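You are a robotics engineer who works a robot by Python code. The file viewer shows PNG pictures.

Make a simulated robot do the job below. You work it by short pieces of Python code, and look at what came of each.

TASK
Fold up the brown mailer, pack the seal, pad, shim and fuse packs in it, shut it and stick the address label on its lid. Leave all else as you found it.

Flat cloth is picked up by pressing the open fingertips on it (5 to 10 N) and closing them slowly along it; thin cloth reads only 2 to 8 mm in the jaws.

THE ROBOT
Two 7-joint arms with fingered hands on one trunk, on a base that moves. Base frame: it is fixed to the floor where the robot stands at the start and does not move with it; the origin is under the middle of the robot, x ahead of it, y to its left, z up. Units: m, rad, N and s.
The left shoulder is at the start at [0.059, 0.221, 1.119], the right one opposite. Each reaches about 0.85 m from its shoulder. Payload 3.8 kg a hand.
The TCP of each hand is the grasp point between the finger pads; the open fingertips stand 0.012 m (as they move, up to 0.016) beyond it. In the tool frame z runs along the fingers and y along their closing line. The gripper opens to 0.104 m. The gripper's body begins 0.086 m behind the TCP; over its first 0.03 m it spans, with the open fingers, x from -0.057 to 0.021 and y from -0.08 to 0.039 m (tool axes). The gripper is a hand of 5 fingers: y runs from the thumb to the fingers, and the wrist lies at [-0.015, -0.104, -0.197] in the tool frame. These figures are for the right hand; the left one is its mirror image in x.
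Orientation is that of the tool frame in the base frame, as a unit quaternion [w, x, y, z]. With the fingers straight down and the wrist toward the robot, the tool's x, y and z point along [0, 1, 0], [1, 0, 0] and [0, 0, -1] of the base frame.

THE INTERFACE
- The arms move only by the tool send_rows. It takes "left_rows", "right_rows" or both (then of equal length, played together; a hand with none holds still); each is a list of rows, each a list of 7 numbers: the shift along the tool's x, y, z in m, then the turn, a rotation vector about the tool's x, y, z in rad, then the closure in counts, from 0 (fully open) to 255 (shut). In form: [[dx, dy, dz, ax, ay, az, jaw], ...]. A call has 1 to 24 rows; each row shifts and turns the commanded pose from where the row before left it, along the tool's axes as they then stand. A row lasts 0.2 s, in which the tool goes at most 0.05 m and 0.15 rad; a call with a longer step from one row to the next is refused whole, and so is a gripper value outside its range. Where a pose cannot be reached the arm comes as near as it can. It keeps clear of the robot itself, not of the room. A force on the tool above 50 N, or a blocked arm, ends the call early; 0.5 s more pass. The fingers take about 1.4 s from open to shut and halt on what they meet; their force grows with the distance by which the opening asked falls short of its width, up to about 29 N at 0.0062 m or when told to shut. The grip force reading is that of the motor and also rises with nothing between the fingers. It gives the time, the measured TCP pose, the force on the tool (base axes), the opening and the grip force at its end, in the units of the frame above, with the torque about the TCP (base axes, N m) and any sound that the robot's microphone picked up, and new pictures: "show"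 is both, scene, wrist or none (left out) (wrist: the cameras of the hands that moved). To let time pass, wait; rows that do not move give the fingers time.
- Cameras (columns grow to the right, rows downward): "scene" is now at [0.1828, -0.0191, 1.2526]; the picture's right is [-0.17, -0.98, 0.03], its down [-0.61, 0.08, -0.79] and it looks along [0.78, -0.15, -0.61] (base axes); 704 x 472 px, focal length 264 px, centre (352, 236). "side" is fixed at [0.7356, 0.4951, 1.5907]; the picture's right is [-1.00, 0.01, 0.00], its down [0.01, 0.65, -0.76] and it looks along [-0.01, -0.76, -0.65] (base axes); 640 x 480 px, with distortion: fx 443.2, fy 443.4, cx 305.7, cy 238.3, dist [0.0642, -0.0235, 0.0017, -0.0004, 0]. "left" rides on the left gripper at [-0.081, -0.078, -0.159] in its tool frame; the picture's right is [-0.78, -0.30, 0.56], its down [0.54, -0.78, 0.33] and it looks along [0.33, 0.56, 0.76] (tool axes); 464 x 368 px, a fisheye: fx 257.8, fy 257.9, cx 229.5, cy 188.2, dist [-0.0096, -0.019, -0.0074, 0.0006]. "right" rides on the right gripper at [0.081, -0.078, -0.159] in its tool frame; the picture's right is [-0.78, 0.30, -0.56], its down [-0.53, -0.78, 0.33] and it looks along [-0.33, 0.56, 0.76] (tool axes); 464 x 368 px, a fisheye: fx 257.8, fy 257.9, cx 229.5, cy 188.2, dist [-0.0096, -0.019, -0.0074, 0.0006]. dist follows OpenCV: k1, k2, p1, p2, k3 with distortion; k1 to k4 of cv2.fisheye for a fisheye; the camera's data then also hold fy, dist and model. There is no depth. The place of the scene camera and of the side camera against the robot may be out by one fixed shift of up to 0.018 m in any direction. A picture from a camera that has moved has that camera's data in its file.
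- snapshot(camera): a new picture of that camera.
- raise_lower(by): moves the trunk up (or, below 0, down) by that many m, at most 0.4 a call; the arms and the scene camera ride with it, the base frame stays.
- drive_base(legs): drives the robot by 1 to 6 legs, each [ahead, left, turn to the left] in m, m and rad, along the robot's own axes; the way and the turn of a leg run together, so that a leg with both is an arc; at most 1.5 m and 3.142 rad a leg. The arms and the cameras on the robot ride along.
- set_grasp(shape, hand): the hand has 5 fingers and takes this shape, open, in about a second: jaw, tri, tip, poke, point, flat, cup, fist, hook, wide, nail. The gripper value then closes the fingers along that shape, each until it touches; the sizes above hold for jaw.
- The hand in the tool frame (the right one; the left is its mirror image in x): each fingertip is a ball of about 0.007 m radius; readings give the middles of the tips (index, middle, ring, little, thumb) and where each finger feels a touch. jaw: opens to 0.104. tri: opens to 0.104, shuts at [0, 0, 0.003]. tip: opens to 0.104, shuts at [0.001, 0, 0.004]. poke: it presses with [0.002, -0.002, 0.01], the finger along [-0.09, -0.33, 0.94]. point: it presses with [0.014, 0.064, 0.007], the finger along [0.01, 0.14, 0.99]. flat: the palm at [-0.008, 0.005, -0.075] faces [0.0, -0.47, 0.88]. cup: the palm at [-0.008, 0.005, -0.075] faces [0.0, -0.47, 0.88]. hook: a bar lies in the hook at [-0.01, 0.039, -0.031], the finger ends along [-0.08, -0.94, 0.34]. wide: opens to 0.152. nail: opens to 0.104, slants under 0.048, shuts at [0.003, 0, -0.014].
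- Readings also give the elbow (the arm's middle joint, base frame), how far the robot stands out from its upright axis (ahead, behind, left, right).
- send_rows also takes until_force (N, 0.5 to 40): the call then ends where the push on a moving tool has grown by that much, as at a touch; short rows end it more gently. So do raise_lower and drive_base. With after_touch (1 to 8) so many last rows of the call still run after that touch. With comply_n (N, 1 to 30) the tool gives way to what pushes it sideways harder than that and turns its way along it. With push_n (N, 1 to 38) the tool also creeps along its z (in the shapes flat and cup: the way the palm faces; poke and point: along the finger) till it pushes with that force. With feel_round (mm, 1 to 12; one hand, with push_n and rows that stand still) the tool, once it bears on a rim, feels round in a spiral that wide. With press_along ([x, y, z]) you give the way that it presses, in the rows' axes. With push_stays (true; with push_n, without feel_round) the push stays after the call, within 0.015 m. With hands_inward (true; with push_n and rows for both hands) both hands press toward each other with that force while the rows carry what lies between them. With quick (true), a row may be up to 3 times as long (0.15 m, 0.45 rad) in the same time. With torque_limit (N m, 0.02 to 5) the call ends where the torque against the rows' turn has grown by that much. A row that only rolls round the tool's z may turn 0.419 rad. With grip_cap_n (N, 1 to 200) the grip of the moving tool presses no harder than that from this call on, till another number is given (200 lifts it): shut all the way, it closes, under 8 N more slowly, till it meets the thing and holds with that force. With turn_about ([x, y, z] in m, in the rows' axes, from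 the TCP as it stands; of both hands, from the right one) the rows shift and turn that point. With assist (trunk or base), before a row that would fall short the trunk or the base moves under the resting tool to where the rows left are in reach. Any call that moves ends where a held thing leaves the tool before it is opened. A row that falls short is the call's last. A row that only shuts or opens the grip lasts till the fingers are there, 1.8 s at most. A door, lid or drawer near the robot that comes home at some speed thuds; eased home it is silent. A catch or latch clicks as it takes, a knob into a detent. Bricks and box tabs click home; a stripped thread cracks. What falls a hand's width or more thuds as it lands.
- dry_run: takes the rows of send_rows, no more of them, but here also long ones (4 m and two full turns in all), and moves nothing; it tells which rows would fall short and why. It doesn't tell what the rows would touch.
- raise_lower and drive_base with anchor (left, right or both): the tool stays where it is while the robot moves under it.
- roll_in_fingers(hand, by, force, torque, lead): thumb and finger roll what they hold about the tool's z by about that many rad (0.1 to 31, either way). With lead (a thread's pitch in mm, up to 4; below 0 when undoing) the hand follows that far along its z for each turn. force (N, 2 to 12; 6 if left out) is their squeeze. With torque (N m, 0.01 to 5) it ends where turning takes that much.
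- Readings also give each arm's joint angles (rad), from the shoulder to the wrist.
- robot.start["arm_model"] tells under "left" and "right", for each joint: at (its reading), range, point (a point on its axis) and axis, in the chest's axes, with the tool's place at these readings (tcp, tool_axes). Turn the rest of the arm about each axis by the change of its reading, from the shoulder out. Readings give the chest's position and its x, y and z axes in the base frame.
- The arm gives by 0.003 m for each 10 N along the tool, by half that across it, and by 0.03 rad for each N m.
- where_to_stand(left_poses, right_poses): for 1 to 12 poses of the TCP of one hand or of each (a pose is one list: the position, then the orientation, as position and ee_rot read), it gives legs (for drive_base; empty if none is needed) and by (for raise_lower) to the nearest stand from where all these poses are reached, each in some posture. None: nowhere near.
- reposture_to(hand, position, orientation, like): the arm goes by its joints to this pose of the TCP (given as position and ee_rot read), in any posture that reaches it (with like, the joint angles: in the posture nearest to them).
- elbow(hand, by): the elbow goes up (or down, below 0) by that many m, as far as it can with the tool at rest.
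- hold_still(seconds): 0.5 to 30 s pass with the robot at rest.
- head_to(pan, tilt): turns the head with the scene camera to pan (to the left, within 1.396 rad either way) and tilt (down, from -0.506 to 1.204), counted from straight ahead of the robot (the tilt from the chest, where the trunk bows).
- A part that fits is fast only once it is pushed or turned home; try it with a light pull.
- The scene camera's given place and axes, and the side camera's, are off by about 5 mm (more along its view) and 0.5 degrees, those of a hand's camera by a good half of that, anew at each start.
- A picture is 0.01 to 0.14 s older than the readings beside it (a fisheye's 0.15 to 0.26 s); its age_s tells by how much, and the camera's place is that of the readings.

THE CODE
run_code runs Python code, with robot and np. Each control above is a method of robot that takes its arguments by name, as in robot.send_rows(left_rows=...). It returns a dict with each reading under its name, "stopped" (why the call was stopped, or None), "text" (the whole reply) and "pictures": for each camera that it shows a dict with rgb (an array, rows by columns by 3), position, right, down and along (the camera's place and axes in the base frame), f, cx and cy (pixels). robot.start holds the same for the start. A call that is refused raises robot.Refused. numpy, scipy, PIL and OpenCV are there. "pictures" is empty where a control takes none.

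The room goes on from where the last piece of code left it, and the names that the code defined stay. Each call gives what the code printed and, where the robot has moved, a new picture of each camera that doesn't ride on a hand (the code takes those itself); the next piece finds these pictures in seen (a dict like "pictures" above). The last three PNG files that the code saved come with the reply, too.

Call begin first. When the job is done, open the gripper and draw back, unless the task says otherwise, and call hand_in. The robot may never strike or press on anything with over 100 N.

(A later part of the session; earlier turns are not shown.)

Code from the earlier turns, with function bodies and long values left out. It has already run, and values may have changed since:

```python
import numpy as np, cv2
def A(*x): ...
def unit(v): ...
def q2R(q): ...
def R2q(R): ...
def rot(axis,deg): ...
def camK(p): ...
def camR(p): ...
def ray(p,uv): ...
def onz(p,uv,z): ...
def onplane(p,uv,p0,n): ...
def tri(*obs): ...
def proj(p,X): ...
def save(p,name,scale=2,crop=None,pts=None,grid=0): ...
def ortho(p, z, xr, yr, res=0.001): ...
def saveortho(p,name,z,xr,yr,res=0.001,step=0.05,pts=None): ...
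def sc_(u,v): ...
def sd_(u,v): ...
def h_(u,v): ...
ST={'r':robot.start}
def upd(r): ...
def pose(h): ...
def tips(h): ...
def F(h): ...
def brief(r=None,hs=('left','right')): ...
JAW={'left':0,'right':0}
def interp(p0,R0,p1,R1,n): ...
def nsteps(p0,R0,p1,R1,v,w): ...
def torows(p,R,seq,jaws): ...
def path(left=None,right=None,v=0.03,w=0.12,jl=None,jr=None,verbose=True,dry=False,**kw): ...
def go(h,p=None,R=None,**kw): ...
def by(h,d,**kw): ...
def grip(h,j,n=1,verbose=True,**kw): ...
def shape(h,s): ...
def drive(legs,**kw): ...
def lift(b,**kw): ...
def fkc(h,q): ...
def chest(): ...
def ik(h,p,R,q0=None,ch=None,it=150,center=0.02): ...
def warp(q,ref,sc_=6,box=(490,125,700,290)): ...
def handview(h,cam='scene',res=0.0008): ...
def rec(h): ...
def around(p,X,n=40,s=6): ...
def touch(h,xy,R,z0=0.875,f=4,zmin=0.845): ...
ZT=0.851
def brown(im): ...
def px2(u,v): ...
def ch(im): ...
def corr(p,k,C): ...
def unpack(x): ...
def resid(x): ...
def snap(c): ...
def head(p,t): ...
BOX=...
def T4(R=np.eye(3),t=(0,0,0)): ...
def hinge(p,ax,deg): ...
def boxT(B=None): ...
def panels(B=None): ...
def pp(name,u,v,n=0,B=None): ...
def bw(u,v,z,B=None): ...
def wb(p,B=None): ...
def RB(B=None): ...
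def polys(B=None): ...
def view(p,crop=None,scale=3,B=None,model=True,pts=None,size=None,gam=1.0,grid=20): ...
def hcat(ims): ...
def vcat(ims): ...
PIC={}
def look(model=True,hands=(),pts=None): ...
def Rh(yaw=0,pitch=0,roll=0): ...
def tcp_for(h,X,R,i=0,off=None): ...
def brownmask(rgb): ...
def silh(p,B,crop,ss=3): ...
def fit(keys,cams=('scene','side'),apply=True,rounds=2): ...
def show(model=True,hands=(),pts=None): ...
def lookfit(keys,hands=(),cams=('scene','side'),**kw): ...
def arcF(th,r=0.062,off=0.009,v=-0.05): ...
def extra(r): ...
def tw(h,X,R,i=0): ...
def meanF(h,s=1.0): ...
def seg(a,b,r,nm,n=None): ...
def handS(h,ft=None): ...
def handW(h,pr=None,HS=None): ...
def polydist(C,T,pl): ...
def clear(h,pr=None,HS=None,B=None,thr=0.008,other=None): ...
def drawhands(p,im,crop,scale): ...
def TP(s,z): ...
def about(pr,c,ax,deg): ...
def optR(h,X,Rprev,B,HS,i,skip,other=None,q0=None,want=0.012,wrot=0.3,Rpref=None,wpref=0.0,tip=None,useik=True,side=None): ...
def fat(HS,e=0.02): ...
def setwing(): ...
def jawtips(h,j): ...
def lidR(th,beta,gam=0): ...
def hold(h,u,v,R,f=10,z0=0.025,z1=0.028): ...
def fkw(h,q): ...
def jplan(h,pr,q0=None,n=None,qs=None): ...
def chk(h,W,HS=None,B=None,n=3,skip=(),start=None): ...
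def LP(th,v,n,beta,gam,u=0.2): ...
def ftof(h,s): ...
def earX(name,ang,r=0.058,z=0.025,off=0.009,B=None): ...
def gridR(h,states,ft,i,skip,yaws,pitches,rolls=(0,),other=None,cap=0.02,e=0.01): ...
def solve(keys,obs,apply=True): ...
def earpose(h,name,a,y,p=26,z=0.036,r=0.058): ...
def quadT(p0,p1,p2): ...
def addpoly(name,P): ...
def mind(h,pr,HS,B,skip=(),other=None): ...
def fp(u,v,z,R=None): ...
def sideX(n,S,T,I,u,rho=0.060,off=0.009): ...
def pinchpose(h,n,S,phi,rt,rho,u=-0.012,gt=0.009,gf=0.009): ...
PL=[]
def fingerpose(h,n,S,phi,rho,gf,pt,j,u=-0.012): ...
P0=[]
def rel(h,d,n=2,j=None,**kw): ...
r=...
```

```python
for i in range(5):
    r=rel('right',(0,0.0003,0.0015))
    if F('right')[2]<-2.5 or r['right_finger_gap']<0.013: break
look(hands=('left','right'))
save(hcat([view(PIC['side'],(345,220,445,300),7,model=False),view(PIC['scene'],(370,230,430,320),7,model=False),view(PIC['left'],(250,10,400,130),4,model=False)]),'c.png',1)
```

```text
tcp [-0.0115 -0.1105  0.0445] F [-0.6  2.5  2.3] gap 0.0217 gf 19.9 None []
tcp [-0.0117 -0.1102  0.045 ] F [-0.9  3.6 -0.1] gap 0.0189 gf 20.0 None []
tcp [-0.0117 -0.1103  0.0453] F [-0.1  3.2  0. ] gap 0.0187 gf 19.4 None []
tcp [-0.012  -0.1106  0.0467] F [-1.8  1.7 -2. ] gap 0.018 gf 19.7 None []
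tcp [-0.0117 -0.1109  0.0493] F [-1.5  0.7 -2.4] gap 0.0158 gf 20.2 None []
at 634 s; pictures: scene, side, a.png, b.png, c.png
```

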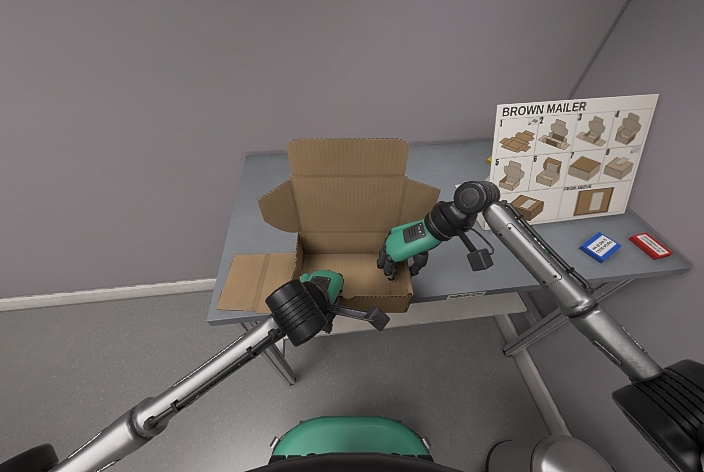

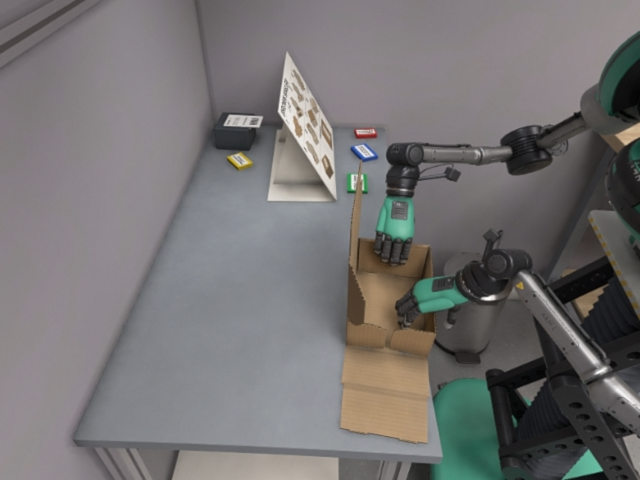

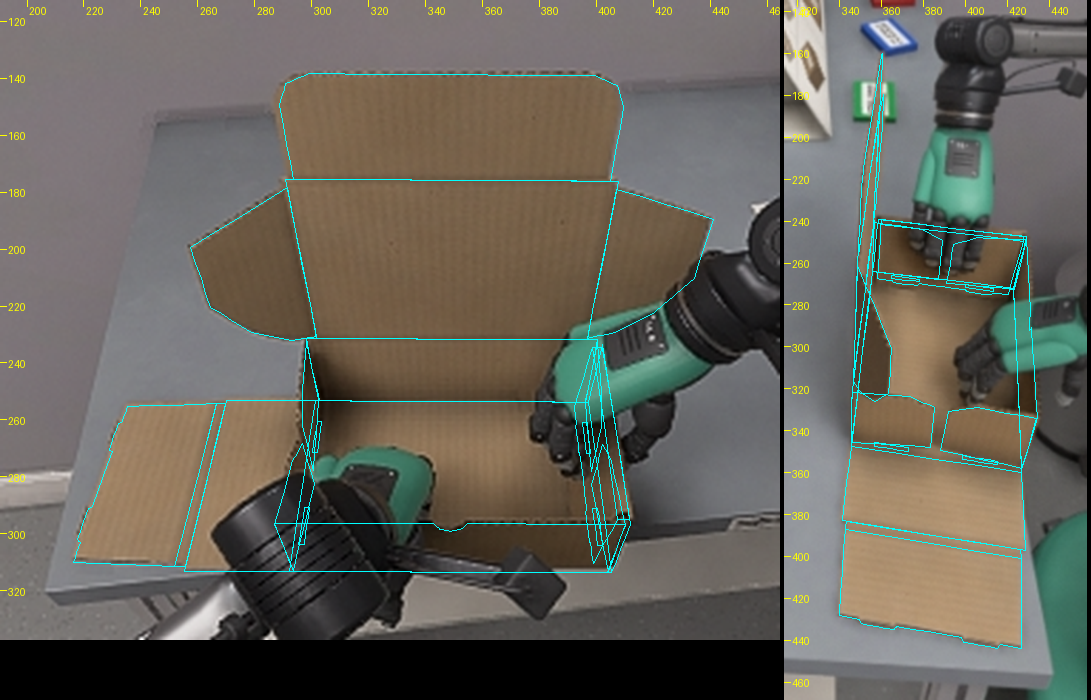

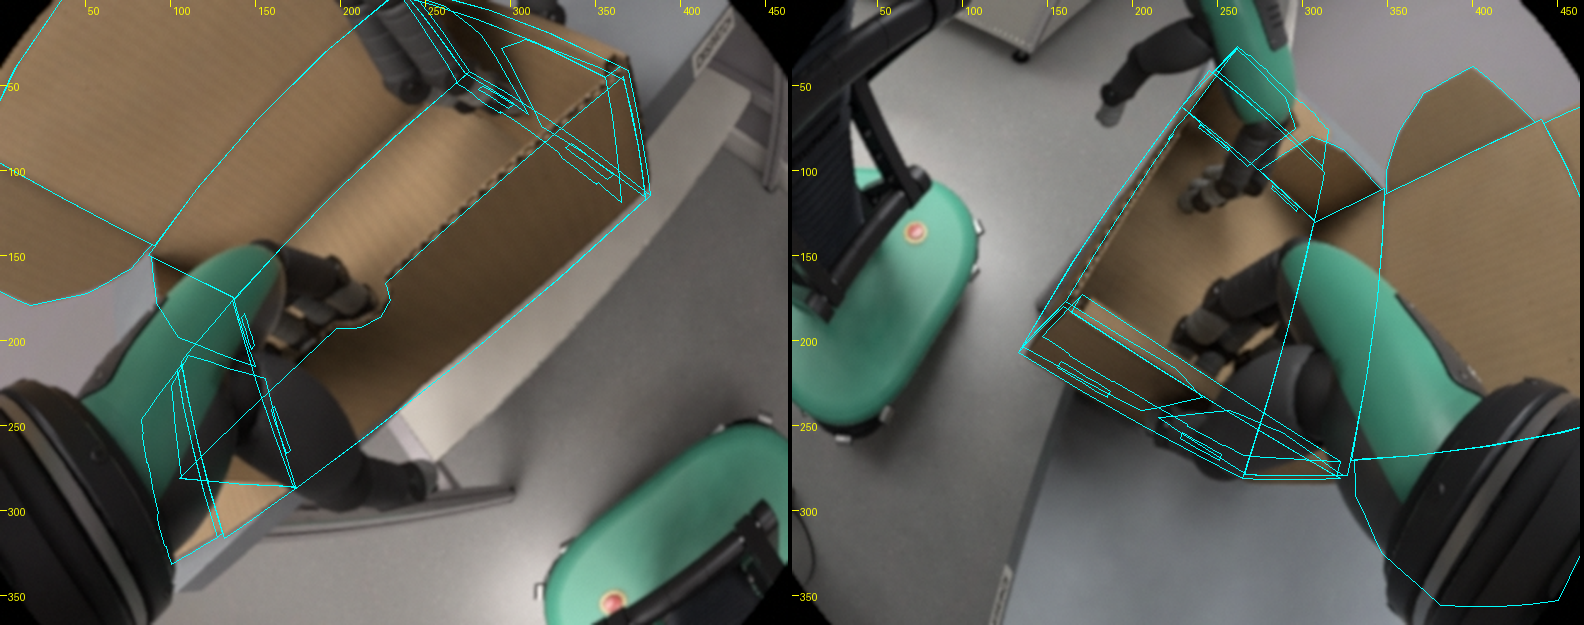

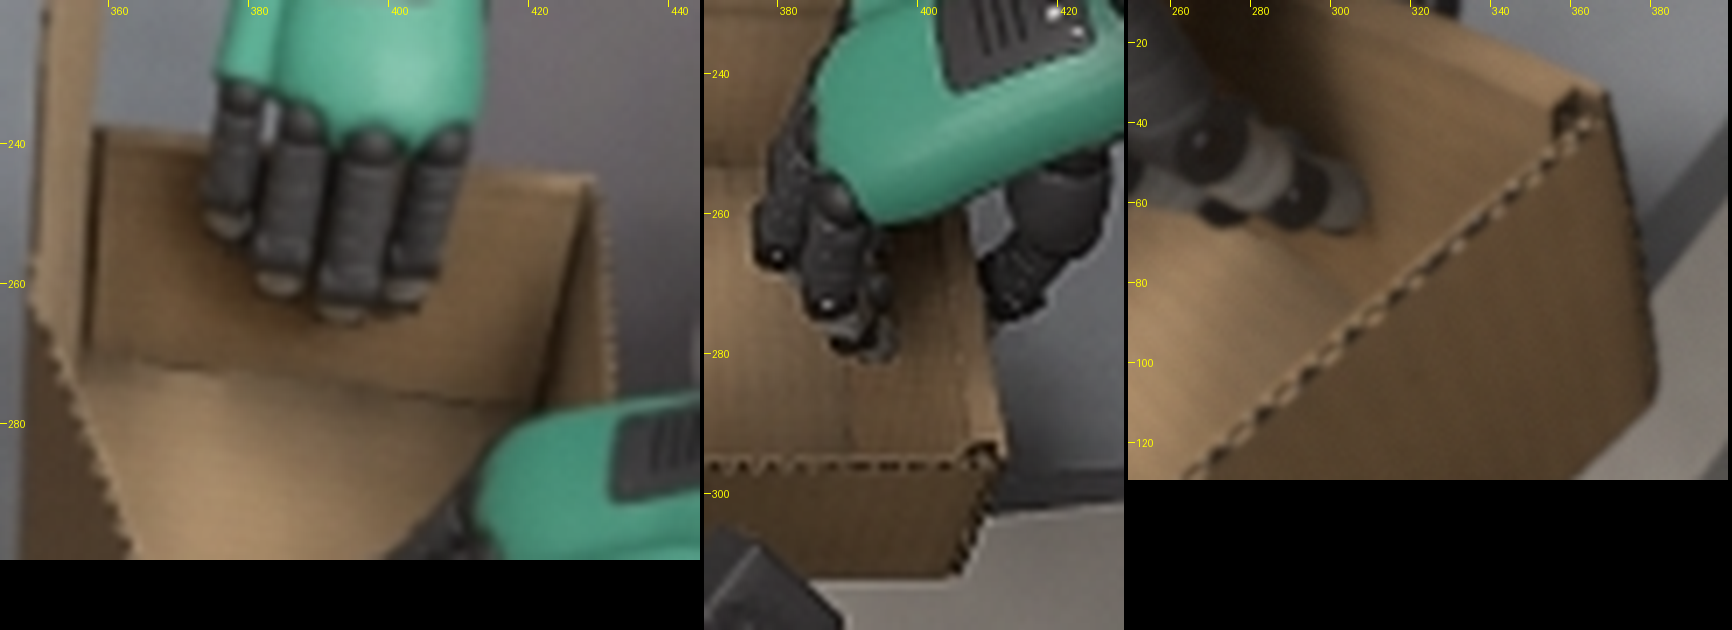

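```python
look(model=False,hands=('left','right'))
brief()
print(wb(tips('right')), wb(tips('left')))
```

```text
L [0.4919, -0.0771, 0.8678] F [2.2, -0.2, 16.4] gap 0.0632 gf 0.0 jaw q [0.141, 0.471, -0.853, 2.136, -0.042, -1.407, 0.826]
R [0.5287, -0.2339, 0.9003] F [-1.1, 1.1, -2.8] gap 0.0158 gf 20.2 jaw q [0.431, 0.52, -0.532, 1.742, 1.129, -1.496, -0.967]
  >> left_mean force: [1.91, 0.08, 15.86]
  >> left_still pressing with: 15
  >> left_touch: [[-0.0097, 0.0418, 0.0111], [0.0081, 0.0379, 0.0125], -, -, -]
  >> right_mean force: [-1.31, 0.94, -2.37]
  >> right_touch: [[0.0049, 0.0124, 0.0061], [-0.0104, 0.0117, 0.0046], [-0.0271, 0.0095, 0.0022], -, [0.0004, -0.0078, 0.002]]
[[-0.0184 -0.0954  0.0433]
 [-0.0021 -0.0951  0.0464]
 [ 0.0162 -0.0959  0.0476]
 [ 0.0301 -0.0971  0.0604]
 [-0.0119 -0.1236  0.0478]] [[-0.0385  0.0254  0.0115]
 [-0.0359  0.042   0.0116]
 [-0.0335  0.0591  0.0151]
 [-0.0283  0.073   0.0267]
 [-0.1142  0.0425  0.0146]]
at 634 s; pictures: a.png, b.png
```

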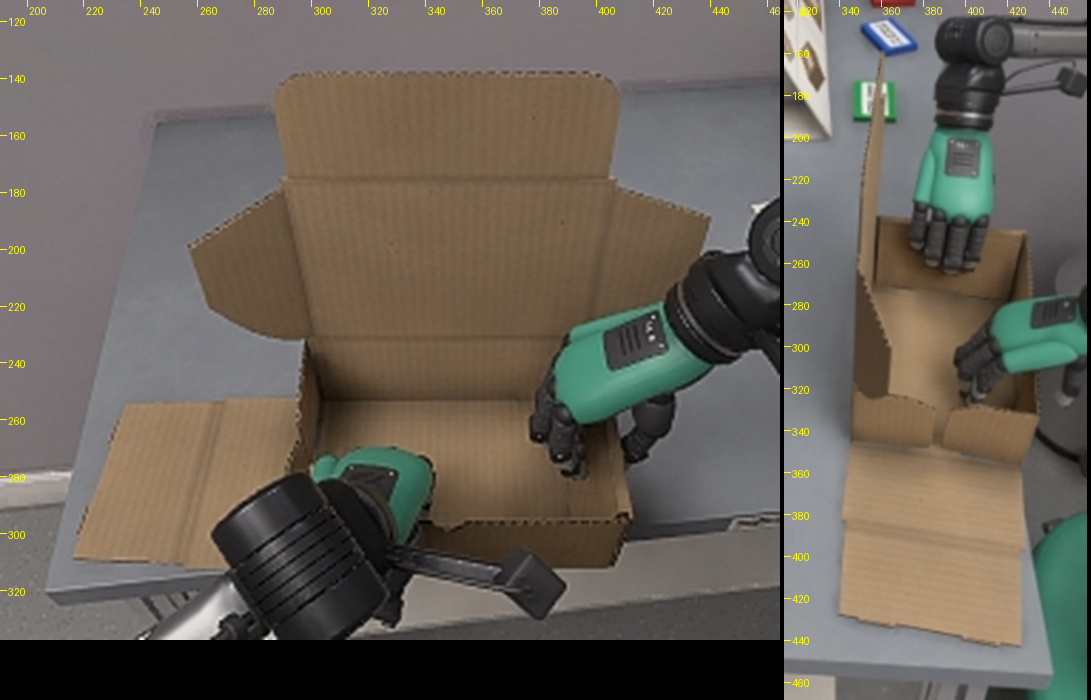

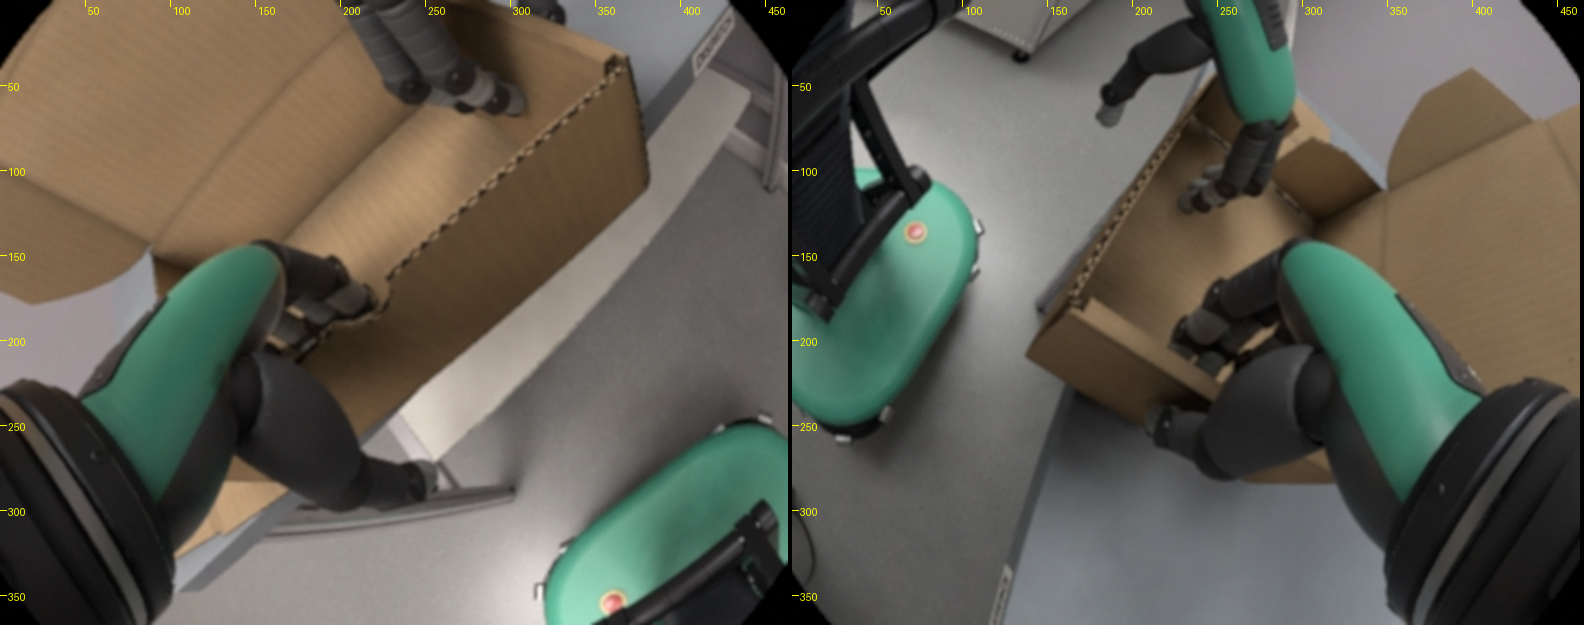

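```python
r=rel('right',(0,0,0),j=255,grip_cap_n=200)
r=rel('right',(0,-0.002,0))
r=rel('right',(0,-0.002,0))
print(wb(tips('right')))
```

```text
tcp [-0.0108 -0.1122  0.0487] F [-0.8 -1.7 -2.3] gap 0.0088 gf 29.2 None []
tcp [-0.0112 -0.1119  0.0475] F [-0.1 -0.4 -2.4] gap 0.0088 gf 28.8 None []
tcp [-0.0127 -0.1144  0.0473] F [-0.4  1.9 -2.7] gap 0.0078 gf 29.1 None []
[[-0.0213 -0.1042  0.0427]
 [-0.0029 -0.1027  0.0441]
 [ 0.0141 -0.1041  0.0476]
 [ 0.029  -0.1038  0.0582]
 [-0.0128 -0.1233  0.0457]]
at 638 s; pictures: scene, side
```

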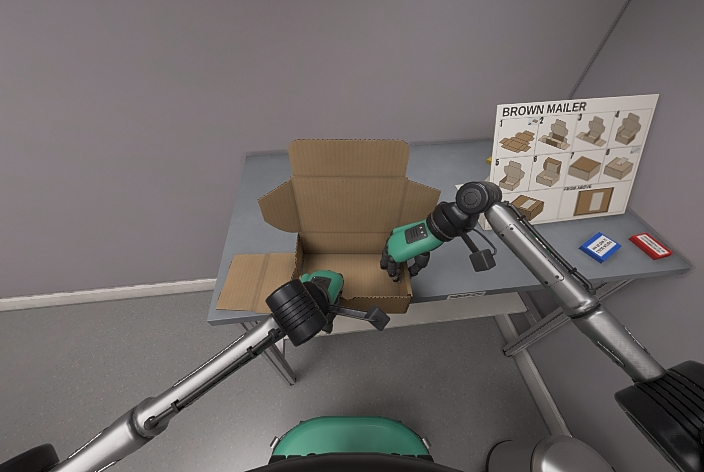

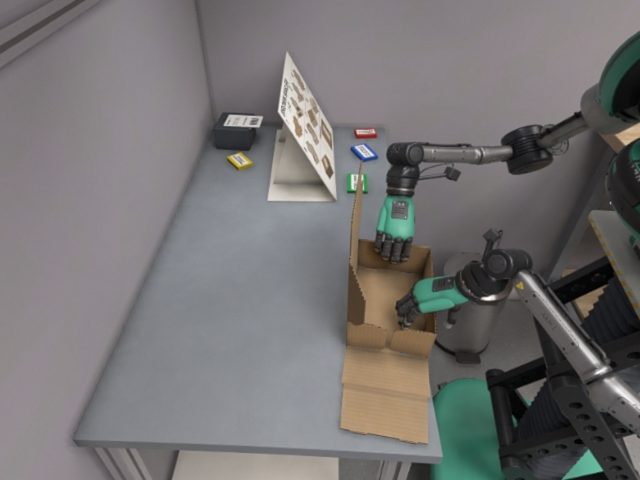

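```python
print(r['text'])
for i in range(3):
    r=rel('right',(0,0,-0.002)); extra(r)
print(wb(tips('right')))
look(model=False,hands=('left','right'))
```

```text
time: 638.1
left_position: [0.4921, -0.0776, 0.8669]
left_ee_rot: [-0.015, 0.811, 0.585, -0.014]
left_contact_force: [-0.6, 1.0, 14.4]
left_mean force: [0.15, 0.49, 14.69]
left_still pressing with: 15
left_moment: [-0.17, -0.58, 0.01]
left_finger_gap: 0.0641
left_gripper_force: 0.0
left_shape: jaw
left_fingertips: [[-0.0073, 0.0379, 0.0049], [0.011, 0.0385, 0.0041], [0.028, 0.0389, 0.0001], [0.0425, 0.0416, -0.0117], [0.0002, -0.0386, 0.0037]]
left_touch: [[-0.0086, 0.0416, 0.0125], [0.0082, 0.0381, 0.0122], -, -, -]
left_joint angles: [0.141, 0.469, -0.853, 2.135, -0.038, -1.408, 0.827]
left_elbow: [0.2673, 0.2617, 1.0131]
right_position: [0.527, -0.2372, 0.8983]
right_ee_rot: [-0.004, 0.086, 0.995, -0.041]
right_contact_force: [0.5, 2.4, -4.3]
right_mean force: [-0.05, 1.92, -2.69]
right_moment: [0.03, -0.01, 0.12]
right_finger_gap: 0.0078
right_gripper_force: 29.1
right_shape: jaw
right_fingertips: [[0.0085, 0.0106, 0.0037], [-0.0099, 0.0119, 0.0022], [-0.0269, 0.0101, -0.0012], [-0.0418, 0.0094, -0.0118], [0.0001, -0.0087, 0.0023]]
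right_touch: [[0.0081, 0.006, 0.0045], [-0.01, 0.0063, 0.0014], [-0.0273, 0.0056, -0.0007], [-0.0422, 0.0034, -0.0127], [0.0007, -0.004, 0.0024]]
right_joint angles: [0.428, 0.529, -0.529, 1.742, 1.134, -1.496, -0.976]
right_elbow: [0.2217, -0.4298, 1.0478]
right joints allow a turn about the tool's z of: [2.793, -2.443]
trunk travel left (down, up): [-0.351, 0.106]
robot x, y, heading: [0.1417, -0.0523, -0.178]
stands out: [0.478, 0.381, 0.399, 0.433]
chest position: [0.1202, -0.0511, 1.2808]
chest axes: [[0.984, -0.1757, -0.03], [0.1758, 0.9844, -0.0002], [0.0296, -0.0051, 0.9995]]
head pan, tilt: [0.0, 0.848]
tcp [-0.0125 -0.1145  0.0473] F [-1.   2.8 -0.2] gap 0.0071 gf 29.2 None []
  >> left_mean force: [-0.45, 0.59, 14.59]
  >> left_still pressing with: 15
  >> left_touch: [[-0.0104, 0.0401, 0.0106], [0.007, 0.0378, 0.0115], -, -, -]
  >> right_mean force: [-0.48, 2.97, -0.23]
  >> right_touch: [[0.0083, 0.0057, 0.004], [-0.009, 0.0065, 0.002], [-0.0274, 0.0054, -0.0005], [-0.0419, 0.0033, -0.0123], [0.0009, -0.0039, 0.0027]]
tcp [-0.0125 -0.1142  0.0469] F [-1.2  0.7  2.4] gap 0.0071 gf 28.7 None []
  >> left_mean force: [-0.14, 1.11, 15.1]
  >> left_still pressing with: 15
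  >> left_touch: [[-0.0094, 0.0418, 0.011], [0.0078, 0.0389, 0.0118], -, -, -]
  >> right_mean force: [-1.05, 0.89, 2.42]
  >> right_touch: [[0.008, 0.0052, 0.0043], [-0.0096, 0.0063, 0.0023], [-0.0265, 0.0052, -0.0015], [-0.0416, 0.0045, -0.0121], [0.001, -0.0037, 0.0022]]
tcp [-0.0112 -0.1125  0.0471] F [-2.5  1.4  6.7] gap 0.0071 gf 28.2 None []
  >> left_mean force: [0.35, -0.23, 13.83]
  >> left_still pressing with: 15
  >> left_touch: [-, [0.0075, 0.0389, 0.0112], -, -, -]
  >> right_mean force: [-2.18, 1.8, 6.69]
  >> right_touch: [[0.0079, 0.0058, 0.0036], [-0.0107, 0.0061, 0.0016], [-0.0272, 0.0049, -0.0005], [-0.042, 0.0044, -0.0122], [0.0006, -0.0036, 0.0023]]
[[-0.0197 -0.1023  0.0425]
 [-0.0013 -0.1021  0.0437]
 [ 0.0157 -0.1021  0.0486]
 [ 0.0305 -0.1019  0.0582]
 [-0.0112 -0.1214  0.0455]]
at 642 s; pictures: scene, side, a.png, b.png
```

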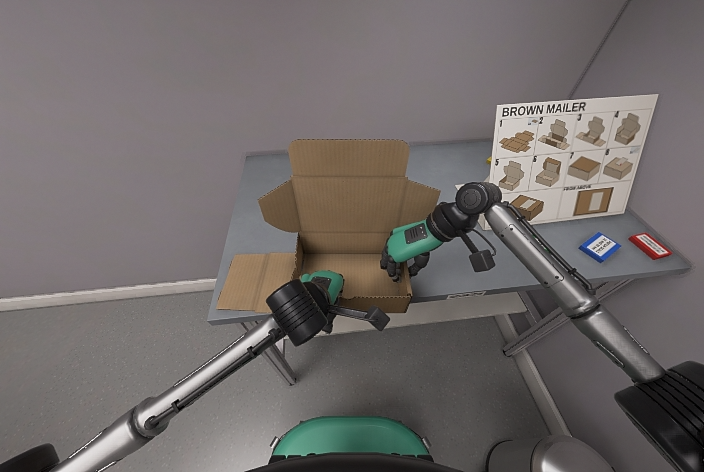

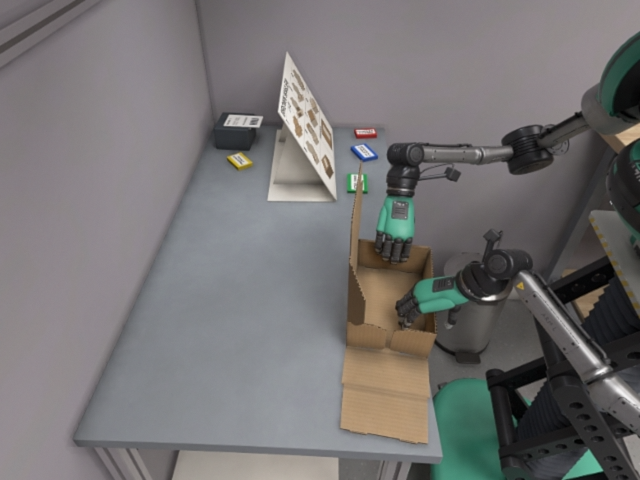

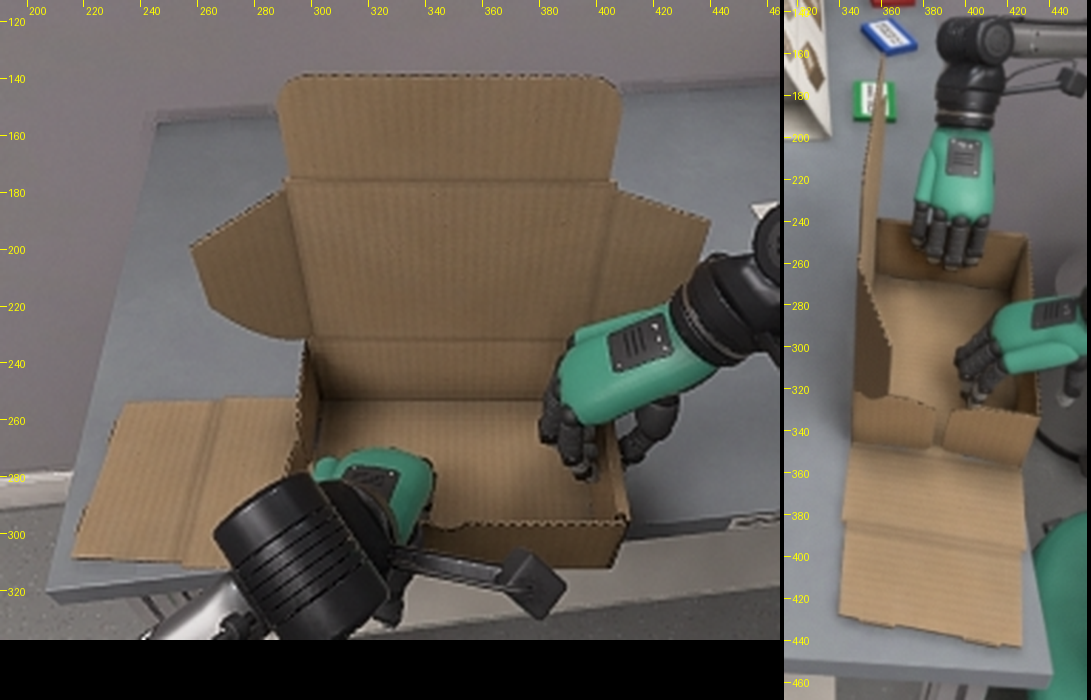

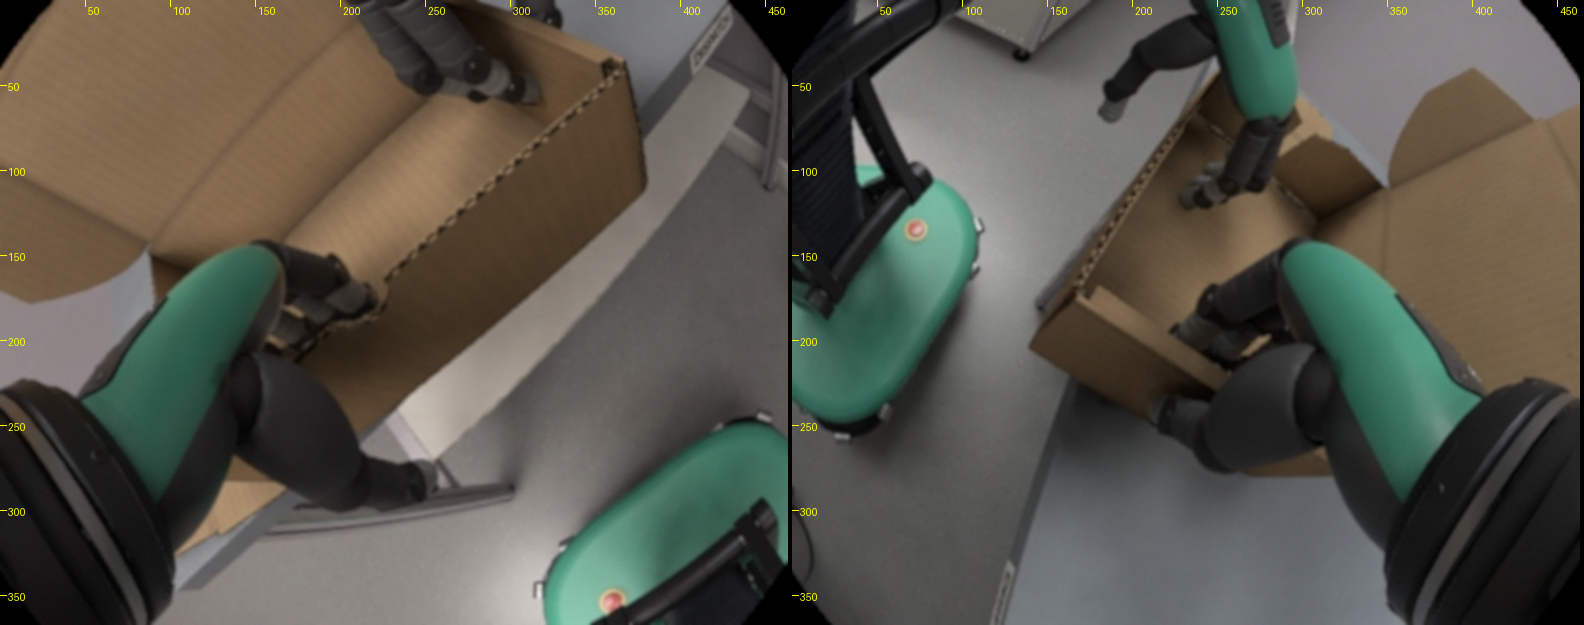

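```python
r=rel('right',(0,0,0.002)); 
for j in (235,215,195):
    r=rel('right',(0,0,0),j=j); print(r['right_touch'] if 'right_touch' in r else None); print(wb(tips('right'))[[1,4]])
look(model=False,hands=('left','right'))
```

```text
tcp [-0.0112 -0.1126  0.0474] F [-1.2  2.3  1.6] gap 0.0071 gf 28.7 None []
tcp [-0.0123 -0.1148  0.0454] F [-1.   2.3  1.1] gap 0.01 gf 9.0 None ['heard: click, click']
[[0.0059, 0.0063, 0.004], [-0.0106, 0.0058, 0.0034], [-0.0279, 0.0056, 0.001], [-0.042, 0.0052, -0.0125], [-0.0001, -0.0029, 0.0021]]
[[-0.0011 -0.1027  0.041 ]
 [-0.013  -0.1242  0.0447]]
tcp [-0.0119 -0.1153  0.0452] F [-0.3  0.6  0.7] gap 0.0163 gf 0.1 None []
None
[[-0.001  -0.102   0.0412]
 [-0.0125 -0.1302  0.0435]]
tcp [-0.012  -0.1153  0.0452] F [-0.  -0.1 -0. ] gap 0.0249 gf 0.0 None []
None
[[-0.0017 -0.0969  0.0391]
 [-0.0113 -0.135   0.0434]]
at 648 s; pictures: scene, side, a.png, b.png
```

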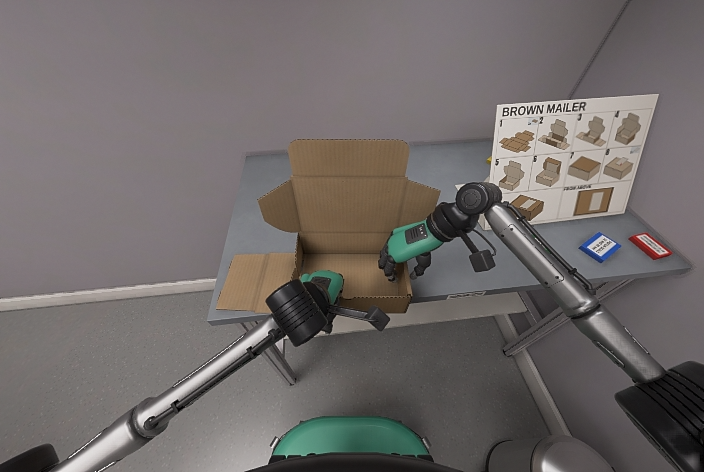

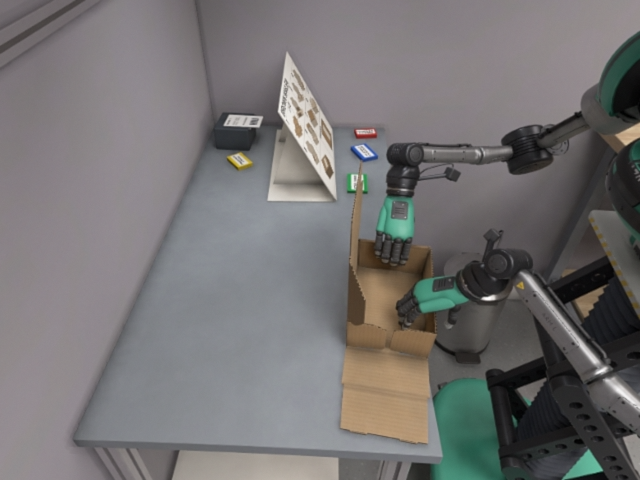

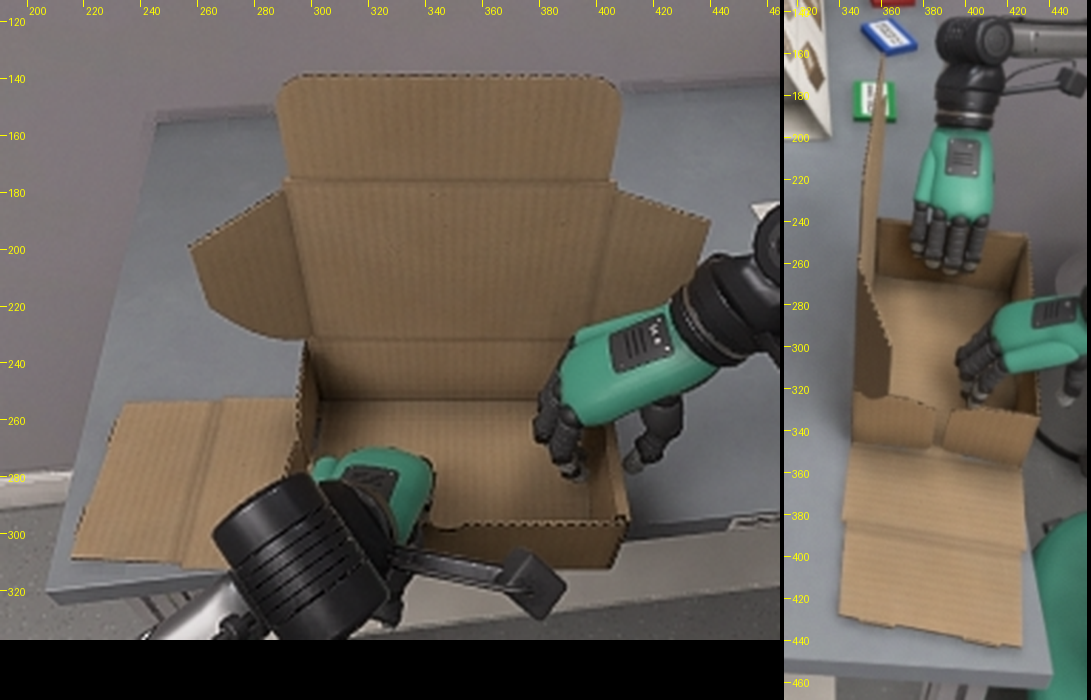

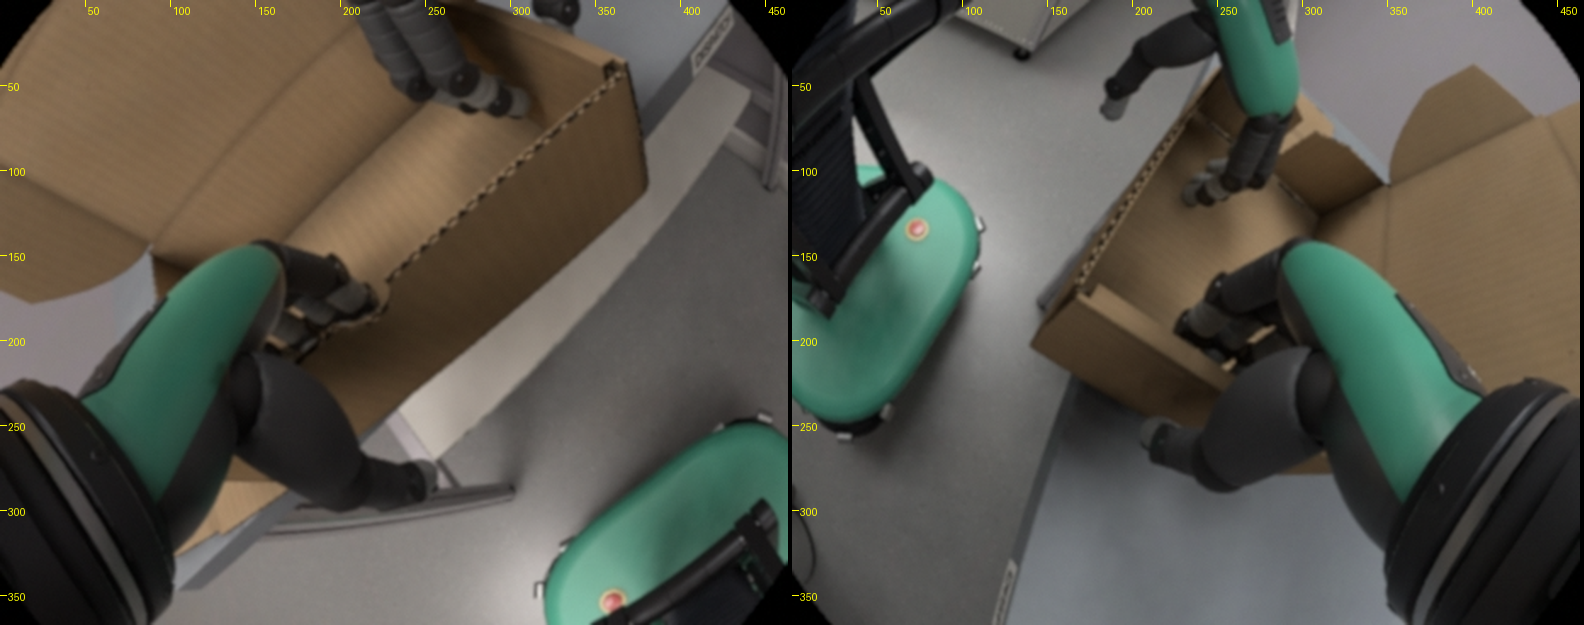

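```python
import linecache
BOX.update(TR=90,IR=90)
ks=[k for k in linecache.cache if k.startswith('code')]
print(ks)
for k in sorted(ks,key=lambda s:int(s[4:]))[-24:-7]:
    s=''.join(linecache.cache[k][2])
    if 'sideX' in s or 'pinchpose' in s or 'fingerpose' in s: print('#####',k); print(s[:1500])
```

```text
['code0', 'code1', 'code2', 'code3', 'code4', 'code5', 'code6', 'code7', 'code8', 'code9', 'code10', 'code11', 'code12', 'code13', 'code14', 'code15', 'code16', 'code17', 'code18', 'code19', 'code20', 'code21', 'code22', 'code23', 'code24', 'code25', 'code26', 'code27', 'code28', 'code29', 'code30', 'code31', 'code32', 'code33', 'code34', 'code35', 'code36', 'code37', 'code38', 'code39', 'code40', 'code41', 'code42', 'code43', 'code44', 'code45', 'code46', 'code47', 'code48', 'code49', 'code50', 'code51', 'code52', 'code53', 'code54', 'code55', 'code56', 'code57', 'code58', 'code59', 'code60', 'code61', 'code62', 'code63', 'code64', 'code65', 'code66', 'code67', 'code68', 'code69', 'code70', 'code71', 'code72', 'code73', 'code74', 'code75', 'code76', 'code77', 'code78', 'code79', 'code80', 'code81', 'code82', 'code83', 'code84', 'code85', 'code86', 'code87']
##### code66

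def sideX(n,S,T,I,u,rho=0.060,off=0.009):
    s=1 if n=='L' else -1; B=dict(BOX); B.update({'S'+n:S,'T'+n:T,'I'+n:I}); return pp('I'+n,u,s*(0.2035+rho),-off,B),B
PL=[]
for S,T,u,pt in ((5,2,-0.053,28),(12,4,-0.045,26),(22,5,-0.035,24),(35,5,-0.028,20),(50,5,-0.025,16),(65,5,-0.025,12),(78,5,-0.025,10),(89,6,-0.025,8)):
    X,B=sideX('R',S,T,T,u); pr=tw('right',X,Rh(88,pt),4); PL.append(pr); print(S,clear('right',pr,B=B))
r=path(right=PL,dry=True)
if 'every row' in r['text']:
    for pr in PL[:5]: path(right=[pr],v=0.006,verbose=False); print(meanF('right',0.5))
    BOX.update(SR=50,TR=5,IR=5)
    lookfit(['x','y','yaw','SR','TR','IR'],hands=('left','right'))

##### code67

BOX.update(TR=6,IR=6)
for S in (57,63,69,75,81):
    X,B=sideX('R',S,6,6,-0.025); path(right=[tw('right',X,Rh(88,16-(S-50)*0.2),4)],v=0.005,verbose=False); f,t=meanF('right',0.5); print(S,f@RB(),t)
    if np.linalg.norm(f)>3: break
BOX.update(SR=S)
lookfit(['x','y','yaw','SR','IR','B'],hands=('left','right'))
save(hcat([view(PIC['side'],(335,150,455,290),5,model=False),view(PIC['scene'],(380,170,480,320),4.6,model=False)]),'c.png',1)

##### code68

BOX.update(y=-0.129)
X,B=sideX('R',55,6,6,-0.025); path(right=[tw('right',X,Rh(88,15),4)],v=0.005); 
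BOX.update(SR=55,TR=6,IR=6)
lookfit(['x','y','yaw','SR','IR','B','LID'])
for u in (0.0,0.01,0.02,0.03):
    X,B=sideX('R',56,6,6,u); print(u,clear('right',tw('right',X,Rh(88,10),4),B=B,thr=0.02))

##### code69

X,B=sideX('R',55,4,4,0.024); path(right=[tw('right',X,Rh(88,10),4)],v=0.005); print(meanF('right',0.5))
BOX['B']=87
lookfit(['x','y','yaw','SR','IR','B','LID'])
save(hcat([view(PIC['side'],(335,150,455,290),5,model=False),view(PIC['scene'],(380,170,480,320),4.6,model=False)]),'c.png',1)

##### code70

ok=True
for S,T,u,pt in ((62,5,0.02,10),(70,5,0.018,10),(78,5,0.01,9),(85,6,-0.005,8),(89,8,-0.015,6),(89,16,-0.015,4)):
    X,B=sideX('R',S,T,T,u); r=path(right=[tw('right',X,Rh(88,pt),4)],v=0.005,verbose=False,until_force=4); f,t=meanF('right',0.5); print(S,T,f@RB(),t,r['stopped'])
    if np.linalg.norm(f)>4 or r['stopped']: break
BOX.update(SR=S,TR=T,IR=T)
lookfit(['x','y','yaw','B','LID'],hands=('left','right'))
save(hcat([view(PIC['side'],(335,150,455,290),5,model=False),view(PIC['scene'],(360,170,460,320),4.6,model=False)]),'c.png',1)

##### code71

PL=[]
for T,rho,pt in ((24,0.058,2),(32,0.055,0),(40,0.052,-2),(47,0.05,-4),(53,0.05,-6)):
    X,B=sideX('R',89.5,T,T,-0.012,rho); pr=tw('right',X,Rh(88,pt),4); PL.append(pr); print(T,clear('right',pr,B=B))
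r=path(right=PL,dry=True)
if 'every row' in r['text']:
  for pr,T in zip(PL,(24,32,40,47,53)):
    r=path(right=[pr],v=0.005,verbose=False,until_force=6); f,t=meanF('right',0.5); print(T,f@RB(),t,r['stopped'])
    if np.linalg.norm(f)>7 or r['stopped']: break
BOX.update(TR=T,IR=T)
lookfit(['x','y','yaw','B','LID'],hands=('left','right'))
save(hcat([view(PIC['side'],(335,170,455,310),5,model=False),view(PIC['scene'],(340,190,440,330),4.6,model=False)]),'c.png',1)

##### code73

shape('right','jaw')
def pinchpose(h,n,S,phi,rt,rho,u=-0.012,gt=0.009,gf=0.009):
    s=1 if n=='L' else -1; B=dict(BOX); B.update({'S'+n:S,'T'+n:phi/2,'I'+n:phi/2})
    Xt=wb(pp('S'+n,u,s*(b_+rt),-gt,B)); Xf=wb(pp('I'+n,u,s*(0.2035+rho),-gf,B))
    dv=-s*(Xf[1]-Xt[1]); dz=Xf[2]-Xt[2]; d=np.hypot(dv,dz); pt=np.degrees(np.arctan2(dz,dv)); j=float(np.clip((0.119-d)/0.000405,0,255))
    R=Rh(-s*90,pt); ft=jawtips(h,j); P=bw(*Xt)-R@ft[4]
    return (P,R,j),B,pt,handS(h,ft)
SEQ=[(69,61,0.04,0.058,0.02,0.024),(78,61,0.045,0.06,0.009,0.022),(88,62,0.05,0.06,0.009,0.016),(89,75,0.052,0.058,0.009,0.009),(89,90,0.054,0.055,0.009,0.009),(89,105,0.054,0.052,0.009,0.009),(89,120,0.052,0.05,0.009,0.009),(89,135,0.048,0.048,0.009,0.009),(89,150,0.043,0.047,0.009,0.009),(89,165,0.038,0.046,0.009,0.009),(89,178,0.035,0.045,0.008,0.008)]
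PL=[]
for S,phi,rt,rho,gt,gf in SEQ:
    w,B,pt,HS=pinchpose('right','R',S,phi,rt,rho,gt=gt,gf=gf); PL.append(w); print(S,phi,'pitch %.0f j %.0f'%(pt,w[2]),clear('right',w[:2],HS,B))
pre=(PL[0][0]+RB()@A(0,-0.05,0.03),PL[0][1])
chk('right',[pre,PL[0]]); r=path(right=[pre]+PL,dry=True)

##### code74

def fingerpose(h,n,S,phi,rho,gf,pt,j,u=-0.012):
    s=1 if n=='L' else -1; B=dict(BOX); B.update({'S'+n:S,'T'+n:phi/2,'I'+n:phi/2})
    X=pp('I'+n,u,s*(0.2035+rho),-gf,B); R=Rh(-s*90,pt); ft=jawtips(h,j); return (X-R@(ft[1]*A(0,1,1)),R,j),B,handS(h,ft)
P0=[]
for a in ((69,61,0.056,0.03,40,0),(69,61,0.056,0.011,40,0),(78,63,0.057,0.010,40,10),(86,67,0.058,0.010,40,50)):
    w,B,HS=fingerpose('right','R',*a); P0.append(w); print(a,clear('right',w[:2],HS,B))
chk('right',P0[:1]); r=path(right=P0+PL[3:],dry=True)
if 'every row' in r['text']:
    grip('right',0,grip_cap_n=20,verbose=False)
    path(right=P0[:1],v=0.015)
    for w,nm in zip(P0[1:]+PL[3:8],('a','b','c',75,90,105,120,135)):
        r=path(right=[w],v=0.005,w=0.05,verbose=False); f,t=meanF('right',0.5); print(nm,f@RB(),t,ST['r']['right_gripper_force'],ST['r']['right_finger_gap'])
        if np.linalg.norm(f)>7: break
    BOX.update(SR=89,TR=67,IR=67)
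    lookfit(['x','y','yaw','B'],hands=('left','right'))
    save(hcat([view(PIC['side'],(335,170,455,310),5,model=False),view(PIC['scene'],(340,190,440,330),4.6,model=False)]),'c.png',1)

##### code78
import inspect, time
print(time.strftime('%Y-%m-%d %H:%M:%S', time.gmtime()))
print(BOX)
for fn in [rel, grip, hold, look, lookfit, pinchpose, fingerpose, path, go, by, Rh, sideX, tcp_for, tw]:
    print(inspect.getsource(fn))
at 648 s; pictures: none, as the robot has not moved
```

```python
p,R=pose('left'); print(wb(p))
W=[(p+A(0,0,0.10),R),(bw(-0.09,0.10,0.14),R),(bw(-0.07,0.27,0.15),Rh(-60,15))]
chk('left',W[1:],start=W[0]); r=path(left=W,dry=True)
if 'every row' in r['text']:
    path(left=W[:1],v=0.015); path(left=W[1:],v=0.03)
lookfit(['x','y','yaw','B','WL'])
saveortho(PIC['side'],'c.png',ZT,(0.45,0.9),(-0.3,0.3),res=0.0007)
```

```text
[-0.0761  0.0362  0.0159]
closest: [('F', 44, 0), ('eFL', 46, 0), ('WL', 61, 1), ('eBL', 69, 0), ('LID', 89, 0)]
every row is in reach
left fingertips at the last pose, as now bent (base frame): [[0.548, 0.113, 0.999], [0.564, 0.119, 0.999], [0.58, 0.125, 1.002], [0.594, 0.132, 1.014], [0.528, 0.186, 0.981]]
L [ 0.4905 -0.0777  0.959 ] err [-0.0011  0.     -0.0079] ang 1.6 F [0.1, 0.4, 0.3] gap 0.0623 gf 0.1
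  >> left hand out of reach, approached as far as the arm can: row 4 (row 4: joint 4 at its end (1 is at the shoulder); short by 0.012 m and 0.052 rad)
L [ 0.4938 -0.0011  0.9904] err [-0.0456 -0.1524 -0.0106] ang 51.3 F [0.0, -0.3, 0.1] gap 0.0623 gf 0.0
fit {'x': 0.5595, 'y': -0.1264, 'yaw': -10.4, 'B': 86.9, 'WL': 26.8} cost 684
at 651 s; pictures: scene, side, a.png, c.png
```

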